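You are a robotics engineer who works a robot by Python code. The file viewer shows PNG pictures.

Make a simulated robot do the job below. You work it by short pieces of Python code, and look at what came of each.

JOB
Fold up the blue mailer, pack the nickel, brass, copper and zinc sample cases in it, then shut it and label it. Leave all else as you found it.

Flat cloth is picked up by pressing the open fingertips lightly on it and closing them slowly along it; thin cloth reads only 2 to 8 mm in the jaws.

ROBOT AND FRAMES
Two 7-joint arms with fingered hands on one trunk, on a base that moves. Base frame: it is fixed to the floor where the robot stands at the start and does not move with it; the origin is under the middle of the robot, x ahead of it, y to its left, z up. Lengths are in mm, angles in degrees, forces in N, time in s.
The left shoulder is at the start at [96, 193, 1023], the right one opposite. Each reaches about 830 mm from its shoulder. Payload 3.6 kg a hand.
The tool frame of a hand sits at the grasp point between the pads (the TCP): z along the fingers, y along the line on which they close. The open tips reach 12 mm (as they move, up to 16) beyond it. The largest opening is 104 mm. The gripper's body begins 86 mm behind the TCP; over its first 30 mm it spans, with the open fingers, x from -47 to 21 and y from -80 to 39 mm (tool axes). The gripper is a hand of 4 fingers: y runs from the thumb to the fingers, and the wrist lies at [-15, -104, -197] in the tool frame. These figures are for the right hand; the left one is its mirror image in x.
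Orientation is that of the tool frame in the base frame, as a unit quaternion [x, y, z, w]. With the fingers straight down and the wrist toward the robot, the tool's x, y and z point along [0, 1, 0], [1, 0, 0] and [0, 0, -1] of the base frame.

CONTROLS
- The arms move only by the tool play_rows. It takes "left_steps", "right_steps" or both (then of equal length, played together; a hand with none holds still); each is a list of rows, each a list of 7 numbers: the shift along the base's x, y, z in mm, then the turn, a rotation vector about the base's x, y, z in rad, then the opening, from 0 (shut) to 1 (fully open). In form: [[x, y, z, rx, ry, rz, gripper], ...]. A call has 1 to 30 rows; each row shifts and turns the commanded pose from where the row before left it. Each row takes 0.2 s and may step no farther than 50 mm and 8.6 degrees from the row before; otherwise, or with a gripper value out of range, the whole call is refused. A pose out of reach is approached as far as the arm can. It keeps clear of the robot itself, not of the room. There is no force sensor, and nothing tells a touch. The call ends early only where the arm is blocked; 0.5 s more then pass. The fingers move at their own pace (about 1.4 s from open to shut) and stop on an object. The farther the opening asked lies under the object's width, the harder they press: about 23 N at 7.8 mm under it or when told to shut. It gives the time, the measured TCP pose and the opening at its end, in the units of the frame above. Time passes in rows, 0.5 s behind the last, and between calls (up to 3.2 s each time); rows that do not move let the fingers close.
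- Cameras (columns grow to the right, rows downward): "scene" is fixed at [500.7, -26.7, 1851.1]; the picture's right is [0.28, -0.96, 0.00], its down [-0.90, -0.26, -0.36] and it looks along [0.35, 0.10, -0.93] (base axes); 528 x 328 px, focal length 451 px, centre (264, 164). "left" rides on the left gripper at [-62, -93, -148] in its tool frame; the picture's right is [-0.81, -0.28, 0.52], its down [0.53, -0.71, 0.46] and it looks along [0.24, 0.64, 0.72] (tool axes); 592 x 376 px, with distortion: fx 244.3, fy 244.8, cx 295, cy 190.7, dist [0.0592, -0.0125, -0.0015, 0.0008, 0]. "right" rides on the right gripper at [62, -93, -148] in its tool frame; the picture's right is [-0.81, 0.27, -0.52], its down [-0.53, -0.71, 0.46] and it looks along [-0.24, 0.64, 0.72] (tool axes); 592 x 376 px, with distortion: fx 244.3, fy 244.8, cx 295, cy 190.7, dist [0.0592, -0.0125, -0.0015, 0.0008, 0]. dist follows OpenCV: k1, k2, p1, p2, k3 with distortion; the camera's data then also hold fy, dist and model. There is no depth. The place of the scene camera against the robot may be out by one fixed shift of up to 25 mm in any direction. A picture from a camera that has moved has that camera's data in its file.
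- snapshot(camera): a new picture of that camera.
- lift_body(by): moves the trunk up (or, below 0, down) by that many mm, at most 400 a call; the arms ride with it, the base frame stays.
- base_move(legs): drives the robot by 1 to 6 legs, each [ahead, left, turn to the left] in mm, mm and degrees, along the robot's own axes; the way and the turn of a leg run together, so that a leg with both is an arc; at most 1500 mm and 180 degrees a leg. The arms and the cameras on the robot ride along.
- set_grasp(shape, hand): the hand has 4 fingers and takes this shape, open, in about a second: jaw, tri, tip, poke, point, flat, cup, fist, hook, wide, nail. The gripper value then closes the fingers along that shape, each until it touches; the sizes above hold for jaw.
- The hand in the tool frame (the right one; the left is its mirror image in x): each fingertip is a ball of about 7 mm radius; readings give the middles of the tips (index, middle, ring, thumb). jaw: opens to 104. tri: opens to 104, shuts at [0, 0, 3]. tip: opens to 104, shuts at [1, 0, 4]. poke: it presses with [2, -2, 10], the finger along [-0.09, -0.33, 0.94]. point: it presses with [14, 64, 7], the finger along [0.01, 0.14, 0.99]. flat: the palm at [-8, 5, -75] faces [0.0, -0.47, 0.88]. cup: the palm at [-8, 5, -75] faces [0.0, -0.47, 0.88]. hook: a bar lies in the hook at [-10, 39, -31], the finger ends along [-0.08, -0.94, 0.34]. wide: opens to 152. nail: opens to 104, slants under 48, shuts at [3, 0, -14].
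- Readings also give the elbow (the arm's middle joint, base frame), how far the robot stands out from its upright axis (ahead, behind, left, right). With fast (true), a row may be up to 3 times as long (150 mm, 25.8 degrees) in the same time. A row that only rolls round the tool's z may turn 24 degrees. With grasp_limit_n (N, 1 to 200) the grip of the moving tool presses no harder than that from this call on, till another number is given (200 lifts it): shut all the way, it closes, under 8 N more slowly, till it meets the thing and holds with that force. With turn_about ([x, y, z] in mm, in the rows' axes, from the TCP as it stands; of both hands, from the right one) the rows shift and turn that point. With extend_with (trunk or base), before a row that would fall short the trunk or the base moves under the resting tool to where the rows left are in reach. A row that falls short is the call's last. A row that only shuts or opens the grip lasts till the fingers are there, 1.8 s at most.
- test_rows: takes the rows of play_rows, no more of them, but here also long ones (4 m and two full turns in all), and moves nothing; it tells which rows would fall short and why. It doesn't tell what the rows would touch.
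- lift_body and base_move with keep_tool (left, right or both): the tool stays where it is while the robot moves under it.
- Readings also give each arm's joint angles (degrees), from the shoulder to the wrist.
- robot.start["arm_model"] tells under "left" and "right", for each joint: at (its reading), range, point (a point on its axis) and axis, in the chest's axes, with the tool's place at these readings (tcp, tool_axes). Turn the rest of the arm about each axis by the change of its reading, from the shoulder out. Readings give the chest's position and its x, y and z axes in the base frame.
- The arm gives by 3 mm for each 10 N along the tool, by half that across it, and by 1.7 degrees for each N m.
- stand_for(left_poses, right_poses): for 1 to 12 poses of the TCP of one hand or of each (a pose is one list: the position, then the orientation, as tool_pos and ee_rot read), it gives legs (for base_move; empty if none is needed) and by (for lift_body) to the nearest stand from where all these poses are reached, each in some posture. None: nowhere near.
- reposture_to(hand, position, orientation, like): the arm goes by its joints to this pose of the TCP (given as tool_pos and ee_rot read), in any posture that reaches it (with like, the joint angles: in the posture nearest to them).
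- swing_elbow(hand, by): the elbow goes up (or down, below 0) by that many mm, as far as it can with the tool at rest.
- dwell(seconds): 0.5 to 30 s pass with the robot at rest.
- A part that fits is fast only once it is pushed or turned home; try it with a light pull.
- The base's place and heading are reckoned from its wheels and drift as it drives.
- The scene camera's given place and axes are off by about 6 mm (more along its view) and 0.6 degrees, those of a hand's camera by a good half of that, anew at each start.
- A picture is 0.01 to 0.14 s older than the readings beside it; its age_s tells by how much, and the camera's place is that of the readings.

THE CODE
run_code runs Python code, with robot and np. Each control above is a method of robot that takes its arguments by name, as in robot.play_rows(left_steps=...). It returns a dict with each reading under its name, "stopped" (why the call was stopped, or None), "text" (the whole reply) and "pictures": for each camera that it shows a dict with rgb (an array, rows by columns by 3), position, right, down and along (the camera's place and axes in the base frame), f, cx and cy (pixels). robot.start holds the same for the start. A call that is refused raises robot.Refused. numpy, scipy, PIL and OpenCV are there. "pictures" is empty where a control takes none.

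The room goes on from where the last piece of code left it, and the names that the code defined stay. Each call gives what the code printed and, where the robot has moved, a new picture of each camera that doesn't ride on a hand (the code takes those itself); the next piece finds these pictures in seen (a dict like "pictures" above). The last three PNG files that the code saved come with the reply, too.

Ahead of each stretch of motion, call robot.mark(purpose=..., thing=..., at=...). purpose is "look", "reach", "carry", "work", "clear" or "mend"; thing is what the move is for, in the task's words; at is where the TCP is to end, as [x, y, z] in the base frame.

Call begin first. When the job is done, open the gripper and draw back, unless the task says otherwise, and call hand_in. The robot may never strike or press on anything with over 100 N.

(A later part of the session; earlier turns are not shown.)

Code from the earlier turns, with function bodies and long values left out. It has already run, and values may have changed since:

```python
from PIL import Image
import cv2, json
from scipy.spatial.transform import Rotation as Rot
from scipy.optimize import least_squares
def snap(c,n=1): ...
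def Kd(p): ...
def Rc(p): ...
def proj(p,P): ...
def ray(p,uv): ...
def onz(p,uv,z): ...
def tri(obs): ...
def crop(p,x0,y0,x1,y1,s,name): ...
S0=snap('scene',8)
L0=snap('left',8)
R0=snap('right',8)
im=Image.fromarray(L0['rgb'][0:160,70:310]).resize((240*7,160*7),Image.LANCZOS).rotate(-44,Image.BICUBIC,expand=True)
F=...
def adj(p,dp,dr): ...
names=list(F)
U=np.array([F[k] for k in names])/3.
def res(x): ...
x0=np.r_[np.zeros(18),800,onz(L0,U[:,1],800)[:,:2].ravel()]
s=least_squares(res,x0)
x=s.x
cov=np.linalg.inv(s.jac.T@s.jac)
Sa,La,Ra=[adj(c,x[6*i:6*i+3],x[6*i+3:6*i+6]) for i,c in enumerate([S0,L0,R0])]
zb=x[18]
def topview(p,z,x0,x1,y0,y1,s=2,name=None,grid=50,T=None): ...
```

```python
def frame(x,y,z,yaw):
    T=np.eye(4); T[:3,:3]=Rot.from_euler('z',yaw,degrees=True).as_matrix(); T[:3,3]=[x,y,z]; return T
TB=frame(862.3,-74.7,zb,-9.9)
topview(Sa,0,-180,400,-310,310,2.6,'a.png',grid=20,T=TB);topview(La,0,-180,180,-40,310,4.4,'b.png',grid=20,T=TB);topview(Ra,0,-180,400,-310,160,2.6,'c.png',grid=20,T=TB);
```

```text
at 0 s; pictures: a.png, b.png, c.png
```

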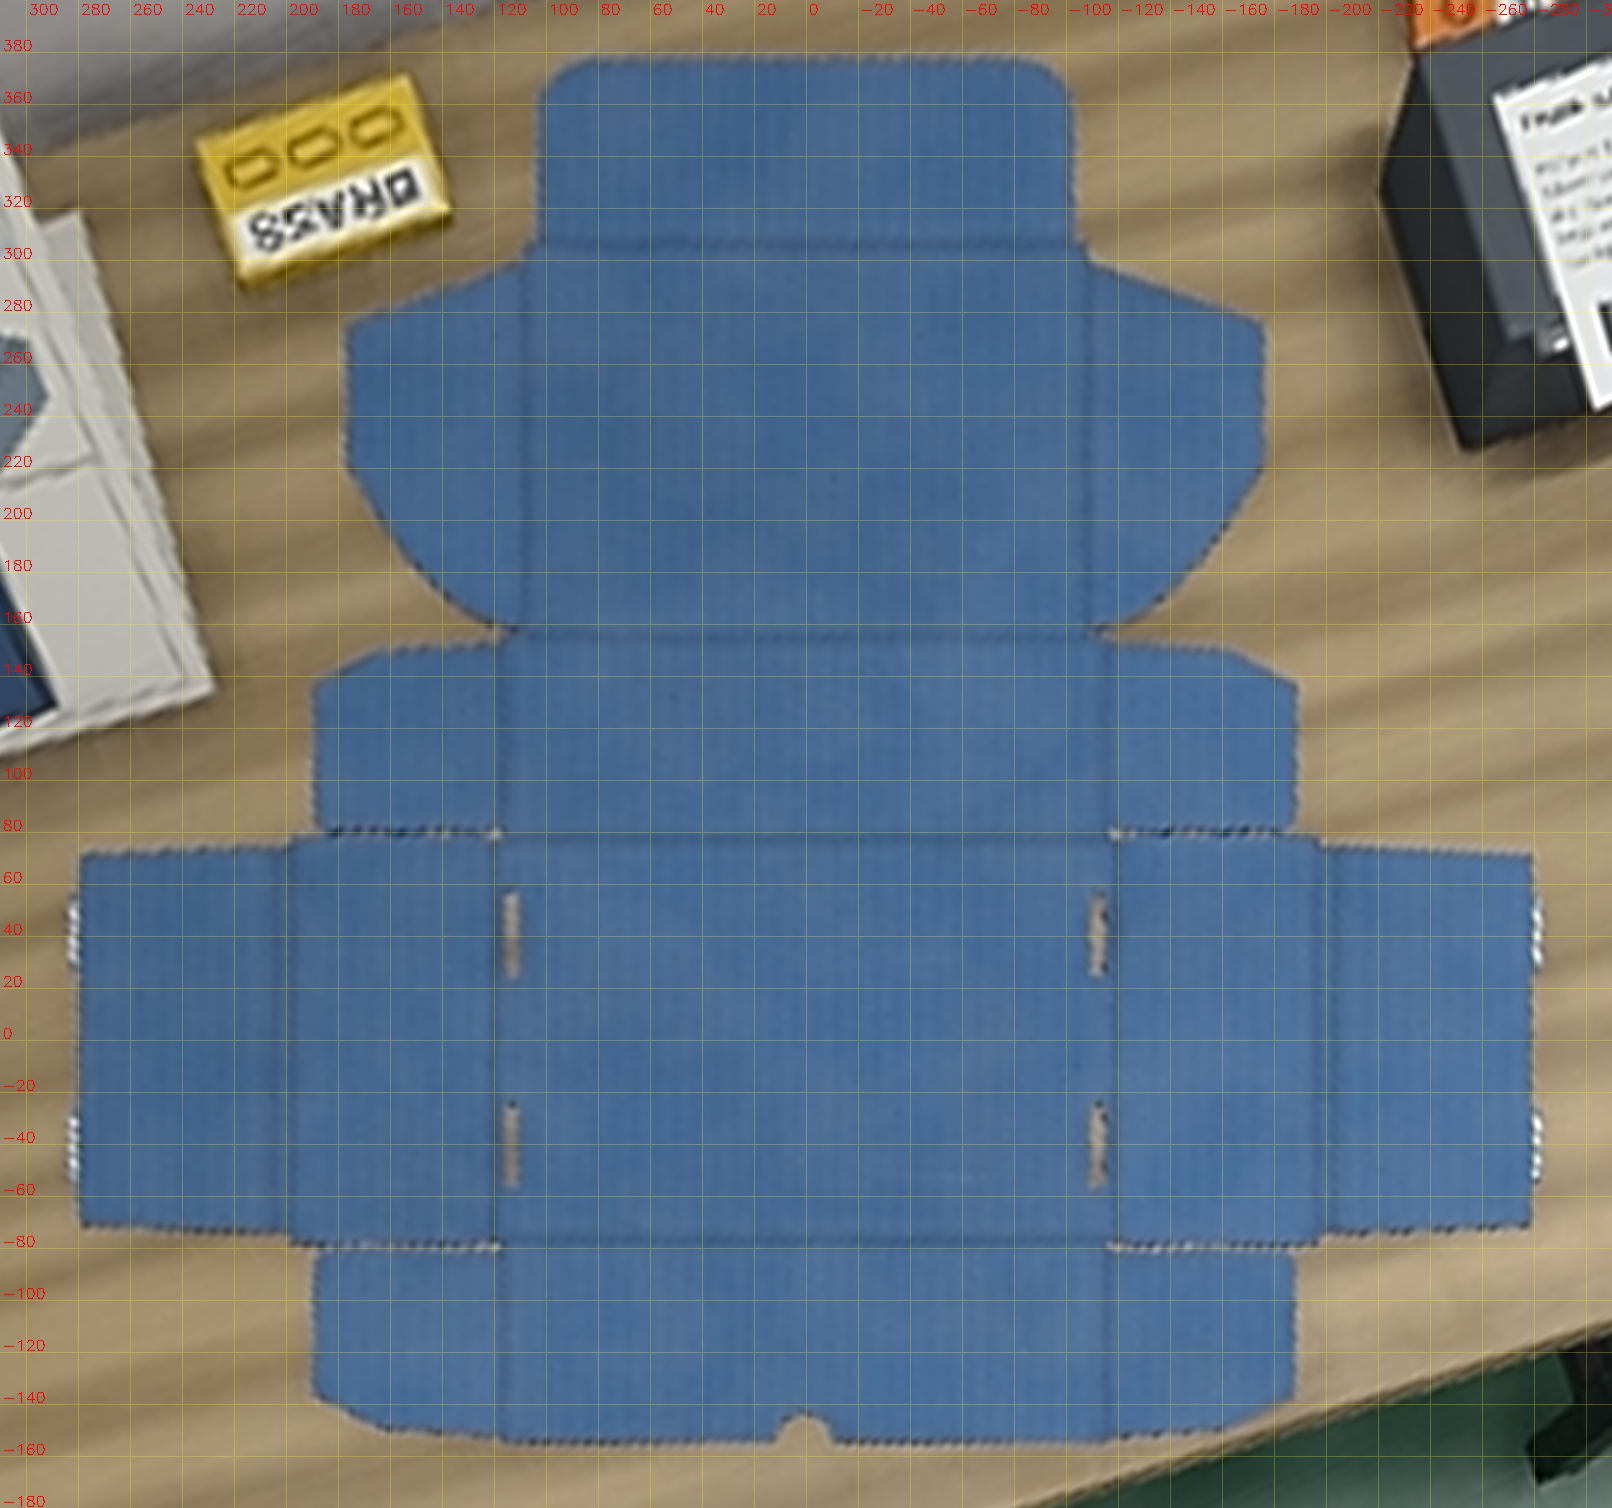

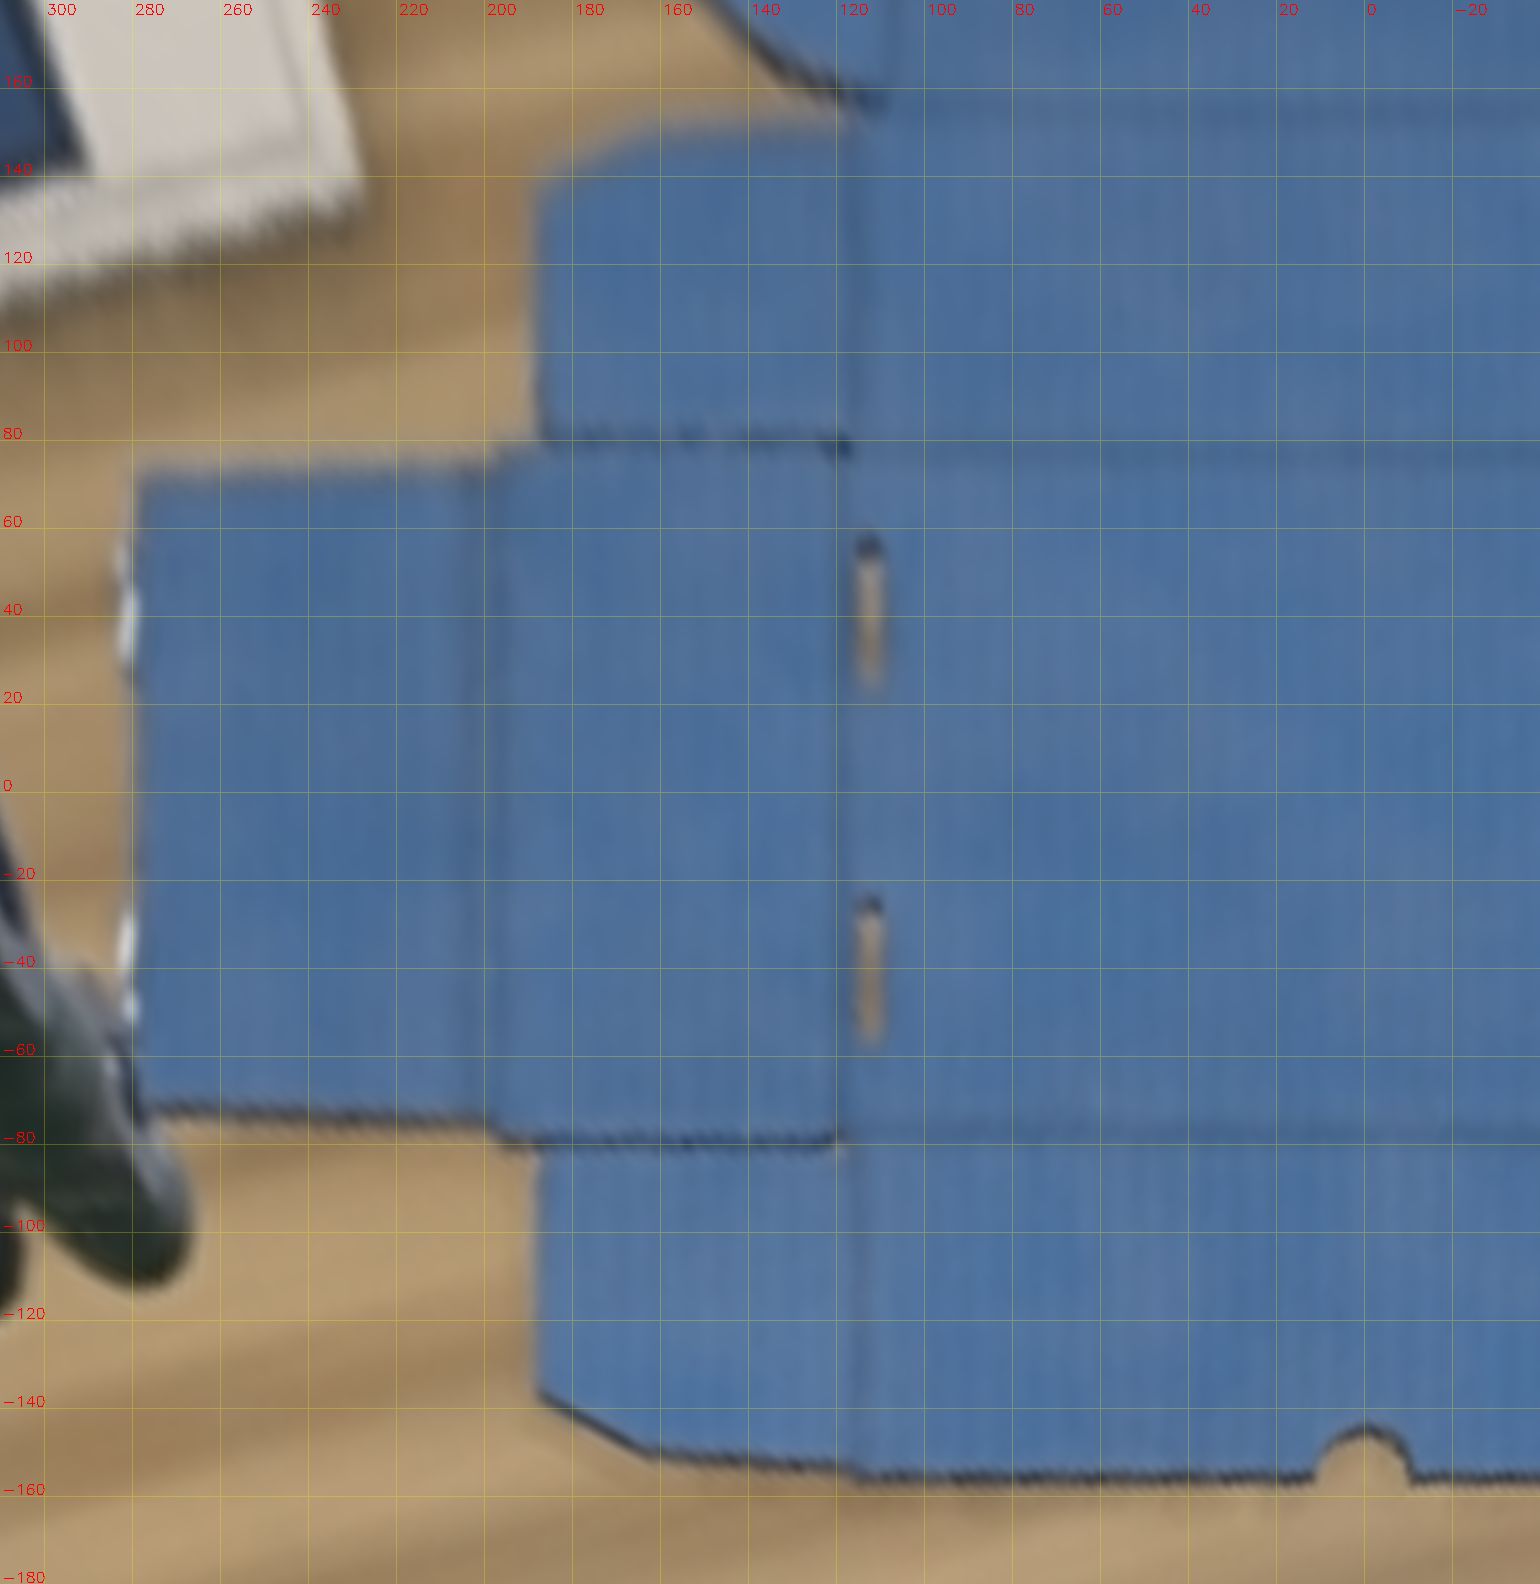

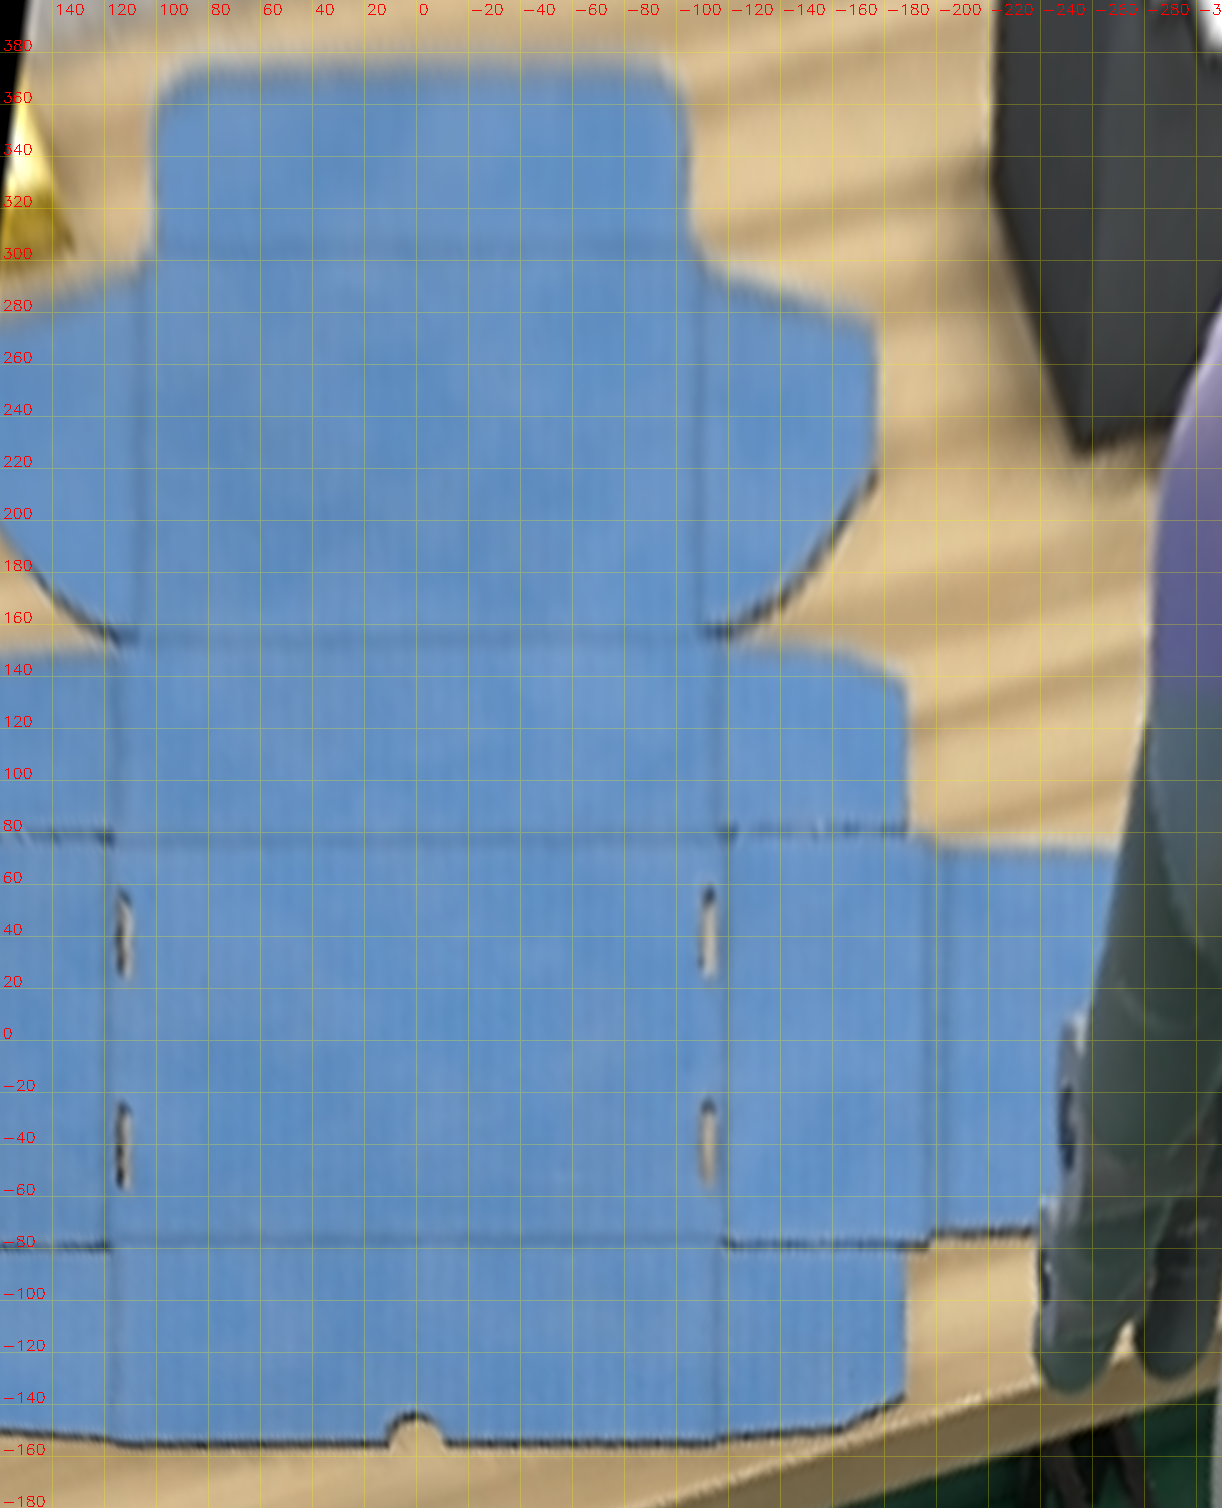

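```python
crop(R0,160,270,330,376,9,'a.png')
crop(L0,270,240,380,376,9,'b.png')
topview(Ra,0,0,1400,-1200,500,0.9,'c.png',grid=100)
qd=[0.7071,0.7071,0,0]
for nm,l,r in [('box',[[860,60,830]+qd],[[860,-200,830]+qd]),('brass',[[1215,52,815]+qd],None),('copper',None,[[1235,-405,815]+qd]),('zinc',[[655,480,815]+qd],None)]:
    kw={}
    if l: kw['left_poses']=l
    if r: kw['right_poses']=r
    try: print(nm,robot.stand_for(**kw))
    except Exception as e: print(nm,e)
```

```text
box {'stopped': None, 'text': 'legs: [[225.0, 0.0, 0.0]]\nby: 0.0', 'legs': [[225.0, 0.0, 0.0]], 'by': 0.0, 'pictures': {}}
brass {'stopped': None, 'text': 'legs: [[525.0, -75.0, 0.0]]\nby: -100.0', 'legs': [[525.0, -75.0, 0.0]], 'by': -100.0, 'pictures': {}}
copper {'stopped': None, 'text': 'legs: [[600.0, -75.0, 0.0]]\nby: 0.0', 'legs': [[600.0, -75.0, 0.0]], 'by': 0.0, 'pictures': {}}
zinc {'stopped': None, 'text': 'legs: [[75.0, 0.0, 0.0]]\nby: 0.0', 'legs': [[75.0, 0.0, 0.0]], 'by': 0.0, 'pictures': {}}
at 0 s; pictures: scene, a.png, b.png, c.png
```

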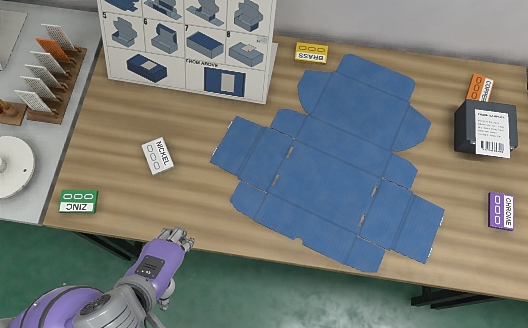

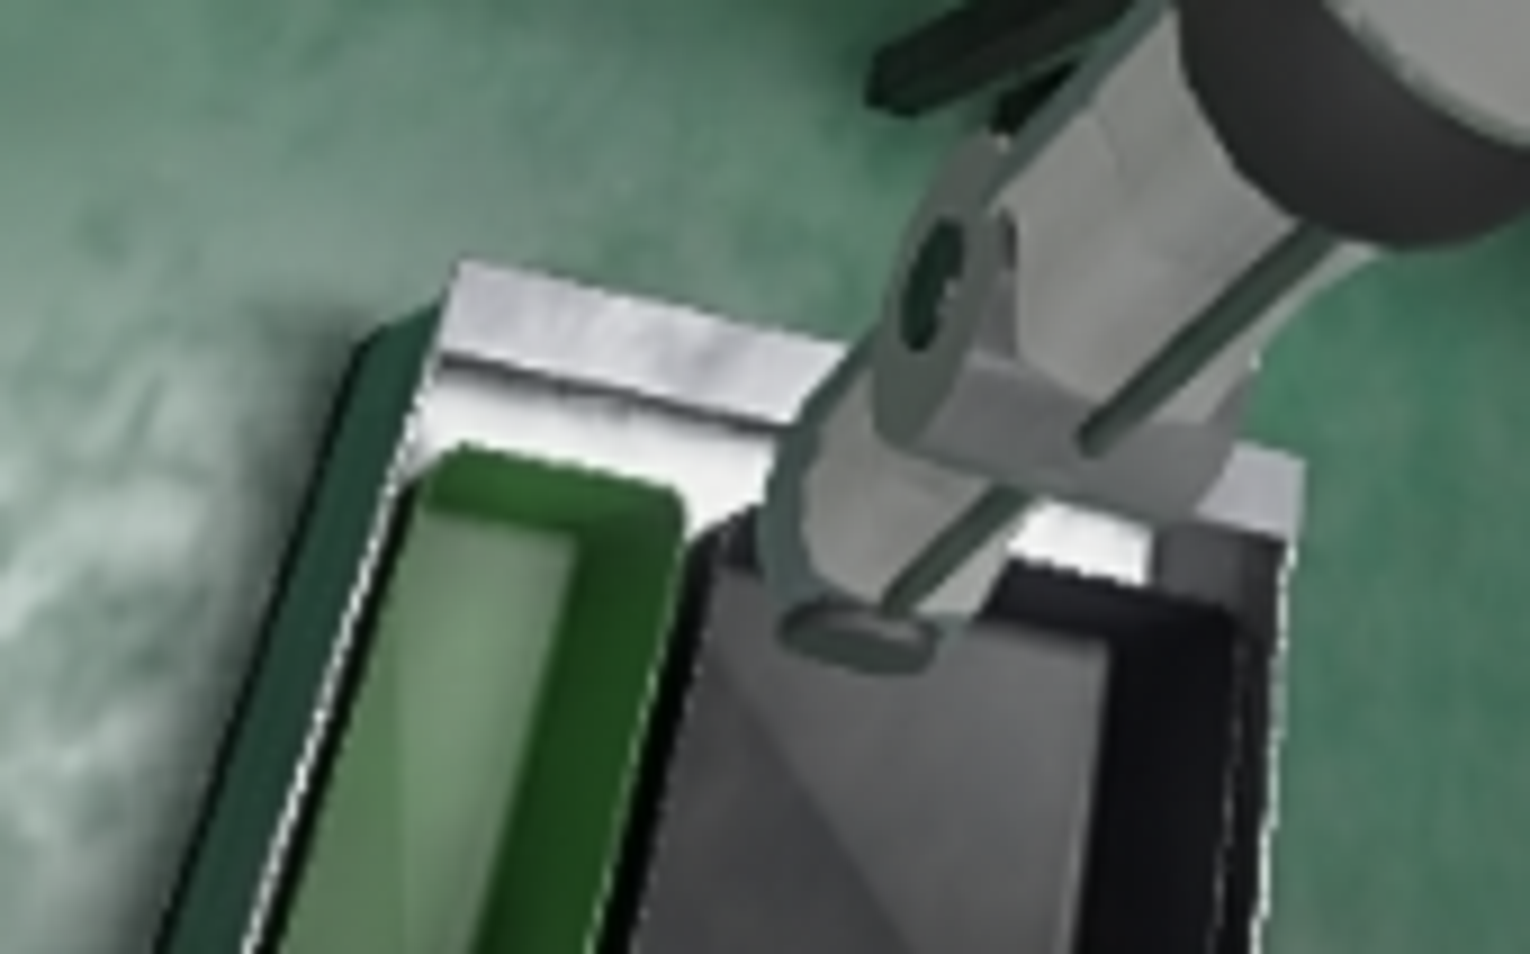

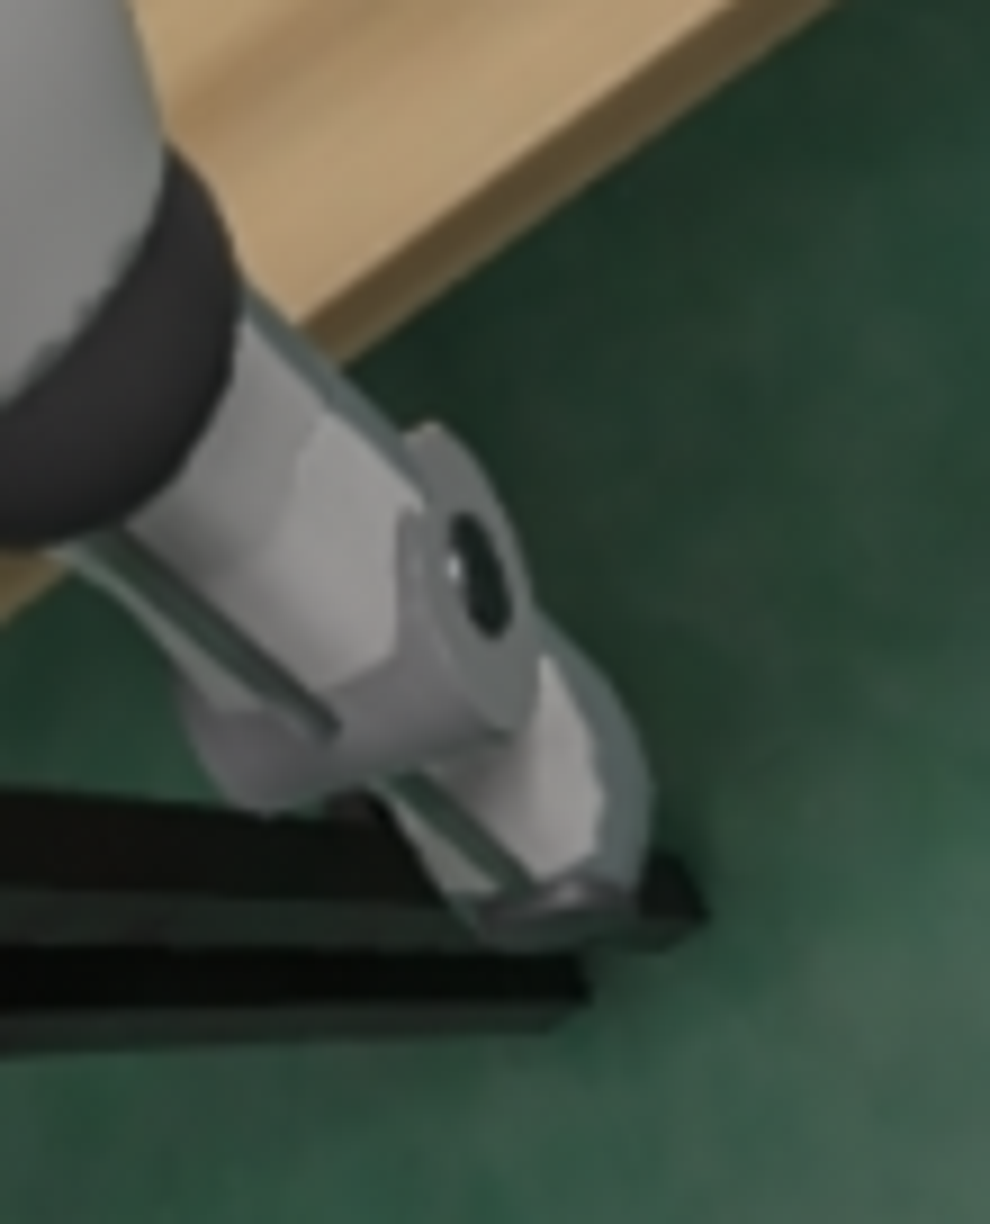

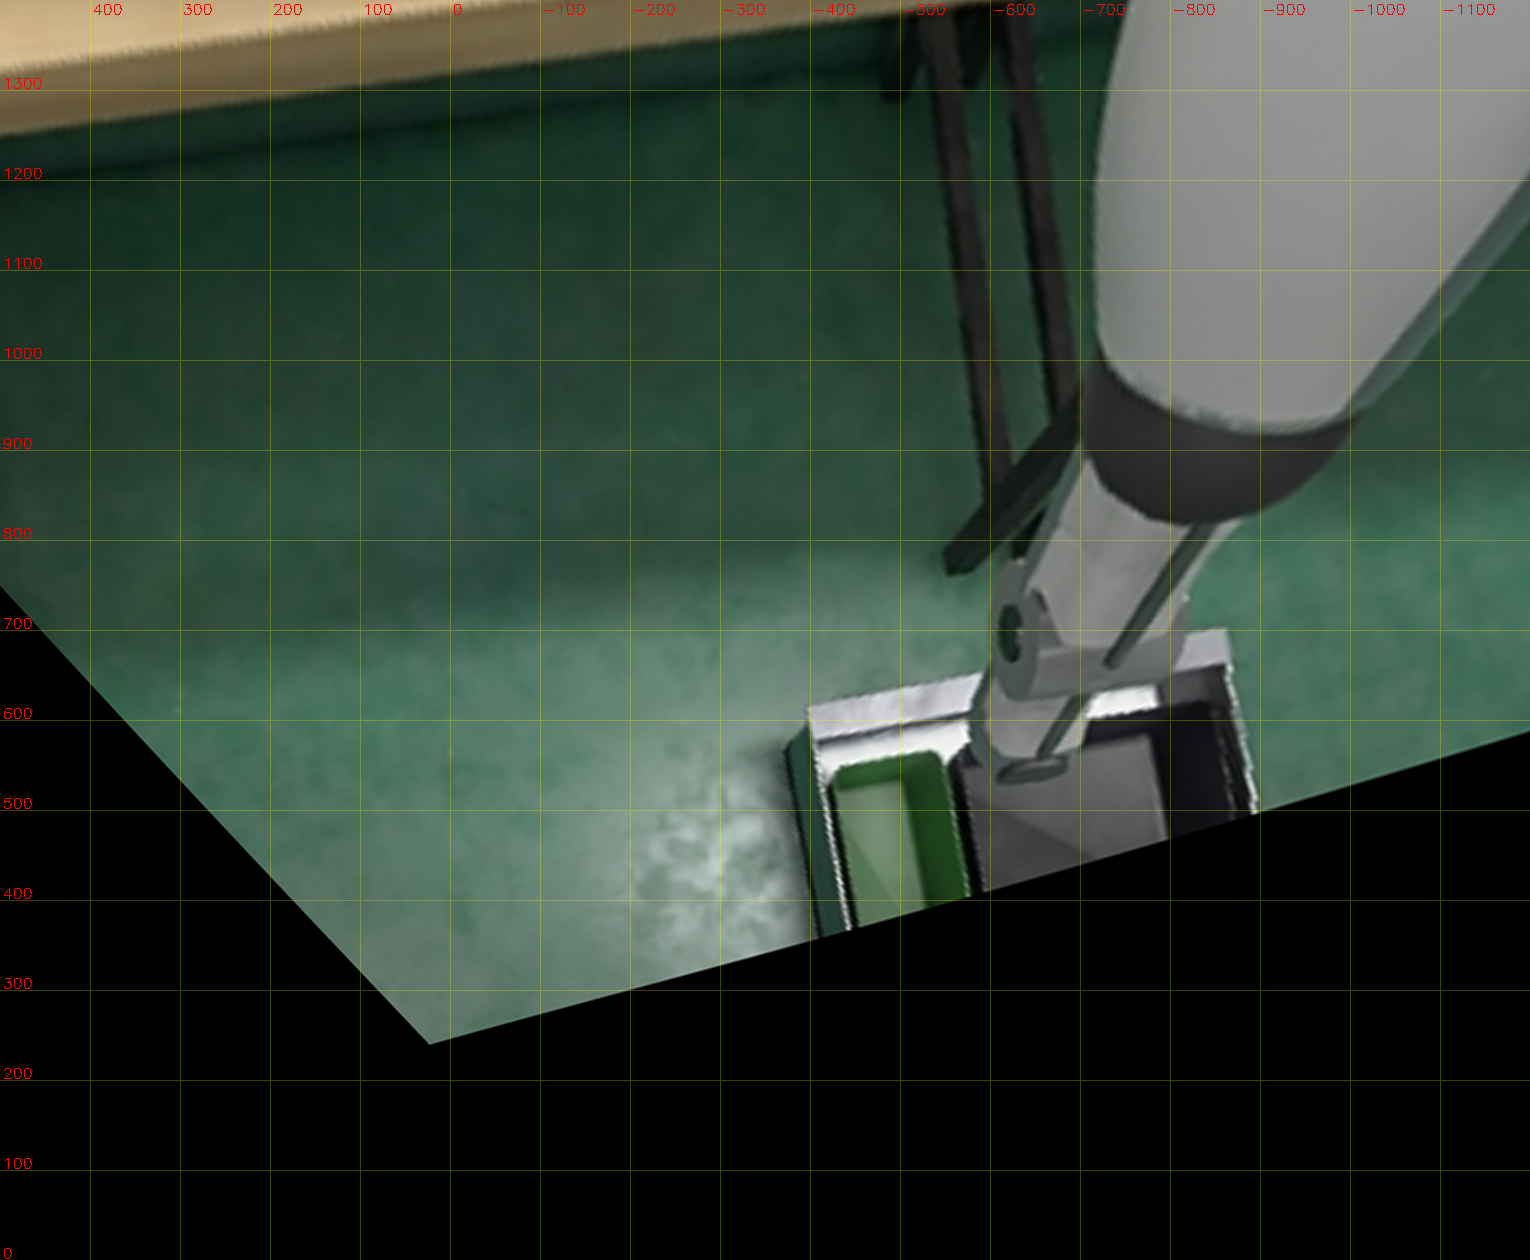

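```python
AM=robot.start['arm_model']
def rotm(a,t):
    a=np.array(a,float); a/=np.linalg.norm(a); Kx=np.array([[0,-a[2],a[1]],[a[2],0,-a[0]],[-a[1],a[0],0]])
    return np.eye(3)+np.sin(t)*Kx+(1-np.cos(t))*Kx@Kx
def chestT(r):
    T=np.eye(4); T[:3,:3]=np.array(r['chest axes']).T; T[:3,3]=r['chest position']; return T
def fk(h,q,C,full=False):
    m=AM[h]; R=C[:3,:3].copy(); t=C[:3,3].copy(); pts=[];axs=[]
    for i in range(7):
        p=np.array(m['point'][i]); a=np.array(m['axis'][i])
        pts.append(R@p+t); axs.append(R@a)
        Ri=rotm(a,np.radians(q[i]-m['at'][i])); t=R@(p-Ri@p)+t; R=R@Ri
    P=R@np.array(m['tcp'])+t; Rt=R@np.array(m['tool_axes']).T
    return (P,Rt,np.array(pts),np.array(axs)) if full else (P,Rt)
def ik(h,P,Rt,C,q0,it=60,k0=0.03):
    rg=np.array(AM[h]['range']); q=np.array(q0,float); mid=rg.mean(1); hw=(rg[:,1]-rg[:,0])/2
    for n in range(it):
        p,R,pts,ax=fk(h,q,C,True)
        e=np.r_[(P-p)/300,Rot.from_matrix(Rt@R.T).as_rotvec()]
        J=np.r_[np.cross(ax,p-pts).T/300,ax.T]
        Jp=J.T@np.linalg.inv(J@J.T+1e-4*np.eye(6))
        s=(q-mid)/hw; g=-k0*(s**5)*3 if n<it-8 else 0*s
        dq=Jp@e+(np.eye(7)-Jp@J)@g
        dq*=min(1,0.3/max(1e-9,np.abs(dq).max())); q=np.clip(q+np.degrees(dq),rg[:,0],rg[:,1])
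    p,R=fk(h,q,C); err=(np.linalg.norm(P-p),np.degrees(np.linalg.norm(Rot.from_matrix(Rt@R.T).as_rotvec())))
    return q,err,float(np.min(np.minimum(q-rg[:,0],rg[:,1]-q)))
ST=robot.start; C0=chestT(ST)
for h in ['left','right']:
    P,R,pts,ax=fk(h,ST[h+'_joint angles'],C0,True); print(P,R.round(2).tolist()); print(pts)
# table edge from the three views
def edgefit(p,y0,y1):
    im=topview(p,zb-1.8,600,760,y0,y1,2,grid=0).astype(float); g=im[...,0]
    out=[]
    for c in range(10,im.shape[1]-10,20):
        col=g[:,c-5:c+5].mean(1); y=y1-c/2; xe=650-y*0.1317; r0=int((760-xe)*2)
        seg=col[r0-14:r0+14]; dd=-np.gradient(seg); k=np.argmax(dd); out.append((y,760-(r0-14+k)/2))
    out=np.array(out); a=np.polyfit(out[:,0],out[:,1],1); return np.degrees(np.arctan(-a[0])),a[1],np.std(out[:,1]-np.polyval(a,out[:,0]))
print(edgefit(Sa,-550,150),edgefit(La,-180,200),edgefit(Ra,-180,130))
```

```text
[ 552.5  146.  1017.6] [[0.0, 1.0, 0.0], [1.0, -0.0, 0.0], [0.0, 0.0, -1.0]]
[[  96.3  124.3 1023.5]
 [  96.3  192.3 1023.5]
 [ 172.8  245.6 1015.1]
 [ 364.9  353.5 1015.6]
 [ 409.7  299.3 1081.8]
 [ 448.   160.7 1214.8]
 [ 481.1  160.8 1170.9]]
[ 453.8 -244.7  997.6] [[-0.0, 1.0, 0.0], [1.0, 0.0, -0.0], [-0.0, 0.0, -1.0]]
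[[  96.3 -124.9 1023.5]
 [  96.3 -192.9 1023.5]
 [  97.8 -271.  1075.1]
 [ 128.2 -446.5 1204.9]
 [ 210.6 -396.8 1214.1]
 [ 349.1 -259.8 1194.8]
 [ 382.3 -259.7 1150.9]]
(np.float64(7.568040271712166), np.float64(654.1863475825113), np.float64(1.6534445583631379)) (np.float64(7.817411045576446), np.float64(652.1269559032718), np.float64(0.23069692918572798)) (np.float64(8.032733349374082), np.float64(652.2275305895442), np.float64(0.48618664773219944))
at 0 s; pictures: none, as the robot has not moved
```

```python
HD=7.8; ZT=800.5
def Rz(a): return Rot.from_euler('z',a,degrees=True).as_matrix()
def Ry(a): return Rot.from_euler('y',a,degrees=True).as_matrix()
def Rx(a): return Rot.from_euler('x',a,degrees=True).as_matrix()
o=Rz(HD)@np.array([646.2,-130,0]); TW=frame(o[0],o[1],ZT,HD); print(TW[:3,3], np.linalg.inv(TW)@TB[:,3])
RD=np.array([[0,1,0],[1,0,0],[0,0,-1.]])
def ori(yaw=0,pitch=0,roll=0):
    # pitch>0: tool z swings from down to forward (along tool y's heading); roll about the heading
    return Rz(yaw)@Rx(roll)@Ry(-pitch)@RD
def tipPose(tip,R,off): return np.array(tip,float)-R@np.array(off,float)
FLAT_R=np.array([-11,105,-22.]); FLAT_L=FLAT_R*[-1,1,1]
keys=[('left','drag0',np.array([235,-27,10.]),ori(-107.7)),('left','drag0b',np.array([235,-27,10.]),ori(-90)),('left','drag1',np.array([67,40,10.]),ori(-90)),('left','lever',np.array([10,45,10.]),ori(-62,-15)),
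('left','pinchL',np.array([42,119,40.]),ori(-90,10)),('left','pinchLhi',np.array([42,100,130.]),ori(-90,30)),('right','pinchR',np.array([42,-119,40.]),ori(90,10)),('right','pinchRhi',np.array([42,-100,130.]),ori(90,30))]
for nm,tip,R in [('fw0',(-95,-30,-15),ori(20,20)),('fw1',(0,-30,60),ori(20,15)),('bw0',(172,-100,10),ori(90,0)),('bw0b',(172,-100,10),ori(120,0)),('bw1',(100,-100,60),ori(120,0)),('sw0',(-15,-175,-15),ori(10,20))]:
    keys.append(('right',nm,tipPose(tip,R,FLAT_R),R))
for so in [380,450,520]:
  for lift in [0,100,200]:
    C=C0.copy(); C[:3,3]=[80.3-so,10,1035.5+lift-ZT]
    out=[]
    for h,nm,P,R in keys:
        best=None
        for q0 in [ST['left_joint angles'],ST['right_joint angles']]:
            q0=np.array(ST[h+'_joint angles'])*0.5+0.5*np.array([70,70,0,100,60,-60,40])
            q,e,m=ik(h,P,R,C,q0); best=(m if e[0]<2 and e[1]<1 else -e[0]); break
        out.append(f'{nm}:{best:.0f}')
    print(so,lift,' '.join(out))
```

```text
[657.9 -41.1 800.5] [198.  -61.    1.8   1. ]
380 0 drag0:26 drag0b:34 drag1:29 lever:13 pinchL:23 pinchLhi:24 pinchR:23 pinchRhi:26 fw0:-159 fw1:-279 bw0:21 bw0b:-9 bw1:14 sw0:-187
380 100 drag0:23 drag0b:32 drag1:33 lever:16 pinchL:26 pinchLhi:26 pinchR:27 pinchRhi:27 fw0:3 fw1:-134 bw0:34 bw0b:16 bw1:20 sw0:1
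380 200 drag0:-21 drag0b:25 drag1:43 lever:26 pinchL:36 pinchLhi:34 pinchR:37 pinchRhi:35 fw0:25 fw1:4 bw0:39 bw0b:-22 bw1:24 sw0:23
450 0 drag0:-48 drag0b:-15 drag1:36 lever:28 pinchL:34 pinchLhi:35 pinchR:35 pinchRhi:34 fw0:-175 fw1:-137 bw0:9 bw0b:-235 bw1:0 sw0:-128
450 100 drag0:-60 drag0b:-30 drag1:41 lever:31 pinchL:40 pinchLhi:38 pinchR:39 pinchRhi:37 fw0:2 fw1:-63 bw0:5 bw0b:-229 bw1:-18 sw0:4
450 200 drag0:-91 drag0b:-63 drag1:48 lever:41 pinchL:45 pinchLhi:40 pinchR:43 pinchRhi:38 fw0:24 fw1:9 bw0:29 bw0b:-183 bw1:18 sw0:26
520 0 drag0:-115 drag0b:-89 drag1:33 lever:32 pinchL:31 pinchLhi:30 pinchR:15 pinchRhi:11 fw0:-107 fw1:-46 bw0:-142 bw0b:-208 bw1:-108 sw0:-41
520 100 drag0:-126 drag0b:-104 drag1:39 lever:37 pinchL:36 pinchLhi:33 pinchR:36 pinchRhi:33 fw0:5 fw1:2 bw0:-216 bw0b:-209 bw1:-237 sw0:11
520 200 drag0:-147 drag0b:-136 drag1:40 lever:45 pinchL:40 pinchLhi:35 pinchR:40 pinchRhi:34 fw0:26 fw1:17 bw0:-208 bw0b:-265 bw1:-201 sw0:31
at 0 s; pictures: none, as the robot has not moved
```

```python
LAST={}
def show(r,hands=('left','right')):
    global LAST
    if 'left_tool_pos' in r: LAST=r
    print('t',r.get('clock'),'stopped',r['stopped'])
    for h in hands:
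        print(h,r[h+'_tool_pos'],r[h+'_ee_rot'],'w',r[h+'_gripper_width'],r[h+'_shape'],'q',r[h+'_joint angles'],'elb',r[h+'_elbow'])
robot.mark(purpose='reach',thing='blue mailer',at=[862,-40,900])
r=robot.lift_body(by=170,keep_tool='both'); show(r); print(r['text'])
```

```text
t 3.1 stopped None
left [553.7, 146.2, 1015.8] [0.707, 0.707, 0.0, 0.0] w 103.8 jaw q [91.8, 41.3, -52.7, 112.2, 47.0, -94.9, 53.6] elb [300.5, 379.8, 1097.1]
right [454.3, -244.1, 996.5] [0.706, 0.708, -0.002, -0.001] w 103.6 jaw q [-1.4, 124.1, 17.8, 133.7, 60.0, -44.7, 81.4] elb [173.8, -444.6, 1331.1]
clock: 3.1
left_tool_pos: [553.7, 146.2, 1015.8]
left_ee_rot: [0.707, 0.707, 0.0, 0.0]
left_gripper_width: 103.8
left_shape: jaw
left_fingertips: [[-5.3, 58.0, 3.7], [11.0, 58.9, 4.4], [27.6, 59.5, -0.5], [0.3, -59.1, 2.6]]
left_joint angles: [91.8, 41.3, -52.7, 112.2, 47.0, -94.9, 53.6]
left_elbow: [300.5, 379.8, 1097.1]
right_tool_pos: [454.3, -244.1, 996.5]
right_ee_rot: [0.706, 0.708, -0.002, -0.001]
right_gripper_width: 103.6
right_shape: jaw
right_fingertips: [[6.3, 57.8, 3.5], [-10.6, 58.8, 3.7], [-28.1, 59.7, -0.4], [-0.8, -58.8, 1.8]]
right_joint angles: [-1.4, 124.1, 17.8, 133.7, 60.0, -44.7, 81.4]
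right_elbow: [173.8, -444.6, 1331.1]
trunk travel left (down, up): [-420.0, 116.0]
robot x, y, heading: [0.4, -1.1, 0.0]
stands out: [629.0, 260.0, 457.0, 524.0]
chest position: [48.6, 0.5, 1193.2]
chest axes: [[0.8931, 0.0, -0.4498], [0.0, 1.0, 0.0], [0.4498, 0.0, 0.8931]]
at 3 s; pictures: scene
```

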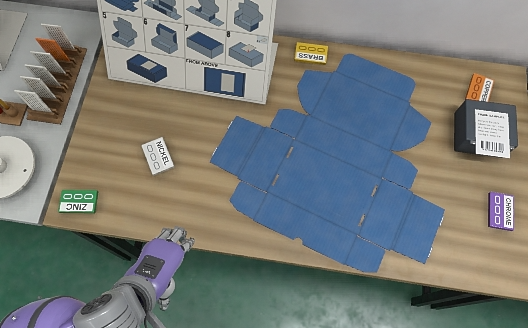

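```python
C1=chestT(LAST)
keys=[('left','drag0',np.array([232,-30,10.]),ori(-107.7)),('left','drag0b',np.array([200,-30,10.]),ori(-90)),('left','drag0c',np.array([200,-30,10.]),ori(-77)),('left','drag1',np.array([67,40,10.]),ori(-90)),('left','lever',np.array([10,45,10.]),ori(-62,-15)),
('left','pinchL',np.array([42,119,40.]),ori(-90,10)),('left','pinchLhi',np.array([42,100,130.]),ori(-90,30)),('right','pinchR',np.array([42,-119,40.]),ori(90,10)),('right','pinchRhi',np.array([42,-100,130.]),ori(90,30)),('right','pinchR2',np.array([120,-119,40.]),ori(90,10))]
for nm,tip,R in [('fw0',(-95,-50,-15),ori(45,15)),('fw1',(0,-50,60),ori(45,10)),('bw0',(172,-100,10),ori(90,5)),('bw0b',(172,-100,10),ori(110,5)),('bw1',(100,-100,60),ori(110,0)),('sw0',(-15,-175,-15),ori(30,15))]:
    keys.append(('right',nm,tipPose(tip,R,FLAT_R),R))
for so in [300,340,380,420]:
    C=C1.copy(); C[:3,3]=[48.6-so,0,1193.2-ZT]
    out=[]
    for h,nm,P,R in keys:
        q0=np.array([60,60,-30,100,50,-60,40])
        q,e,m=ik(h,P,R,C,q0,it=100); best=(m if e[0]<2 and e[1]<1 else -e[0])
        out.append(f'{nm}:{best:.0f}')
        if so==340: print(nm,q)
    print(so,' '.join(out))
```

```text
300 drag0:34 drag0b:44 drag0c:47 drag1:27 lever:12 pinchL:22 pinchLhi:20 pinchR:22 pinchRhi:20 pinchR2:38 fw0:10 fw1:-76 bw0:45 bw0b:30 bw1:35 sw0:13
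drag0 [ 91.5   0.9 -61.2  31.8  90.8 -78.3 -87.4]
drag0b [ 82.6  16.  -63.2  67.   82.8 -66.1 -53.1]
drag0c [ 80.1  19.2 -63.1  75.4  73.7 -60.7 -34.8]
drag1 [ 68.6  40.3 -61.9 108.1  76.1 -63.4 -36.9]
lever [ 72.   40.1 -73.2 125.   48.8 -75.9  16. ]
pinchL [ 53.6  55.6 -43.9 114.1  94.5 -61.2 -55.2]
pinchLhi [ 42.2  50.1 -20.5 115.5 110.9 -67.1 -61. ]
pinchR [ 53.6  55.6 -43.9 114.1  94.5 -61.1 -55.2]
pinchRhi [ 42.2  50.1 -20.5 115.6 110.9 -67.  -61. ]
pinchR2 [ 64.6  45.9 -46.5  95.8  97.1 -68.  -61.7]
fw0 [-14.9  61.5 -40.7 134.7 -44.5 -23.2  60.3]
fw1 [ 12.5  70.  -41.9 144.    5.1 -41.5  36.7]
bw0 [ 66.6  43.  -46.1  73.4  97.4 -73.8 -80.1]
bw0b [  83.    28.9  -56.3   42.2   99.9  -89.4 -106.8]
bw1 [ 78.8  49.2 -59.5  84.4 103.2 -82.7 -84. ]
sw0 [-18.7  74.7 -29.3 129.9 -60.6 -27.6 100.5]
340 drag0:24 drag0b:39 drag0c:42 drag1:36 lever:19 pinchL:30 pinchLhi:28 pinchR:30 pinchRhi:28 pinchR2:47 fw0:9 fw1:-42 bw0:41 bw0b:26 bw1:32 sw0:14
380 drag0:-34 drag0b:32 drag0c:36 drag1:45 lever:27 pinchL:39 pinchLhi:37 pinchR:39 pinchRhi:37 pinchR2:44 fw0:10 fw1:0 bw0:38 bw0b:-16 bw1:30 sw0:16
420 drag0:-72 drag0b:-6 drag0c:28 drag1:49 lever:35 pinchL:47 pinchLhi:41 pinchR:47 pinchRhi:41 pinchR2:41 fw0:12 fw1:5 bw0:34 bw0b:-54 bw1:26 sw0:19
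at 3 s; pictures: none, as the robot has not moved
```

```python
robot.mark(purpose='reach',thing='blue mailer',at=[817,148,1016])
r=robot.base_move(legs=[[283,-90,7.8]]); show(r); print(r['robot x, y, heading'],r['stands out'],r['chest position'])
S1=snap('scene',4);L1=snap('left',4);R1=snap('right',4)
for p,n in [(S1,'a'),(L1,'b'),(R1,'c')]: crop(p,0,0,p['rgb'].shape[1],p['rgb'].shape[0],3,n+'.png')
```

```text
t 5.5 stopped None
left [802.2, 155.6, 1015.6] [0.655, 0.756, 0.0, 0.0] w 103.8 jaw q [91.9, 41.3, -52.7, 112.2, 46.9, -95.0, 53.7] elb [521.7, 353.4, 1097.4]
right [761.0, -243.4, 995.9] [0.654, 0.757, 0.0, -0.001] w 103.6 jaw q [-1.3, 124.1, 17.8, 133.7, 60.1, -44.7, 81.3] elb [515.0, -482.0, 1330.5]
[277.3, -64.0, 7.9] [629.0, 260.0, 456.0, 525.0] [326.1, -60.1, 1193.6]
at 5 s; pictures: scene, a.png, b.png, c.png
```

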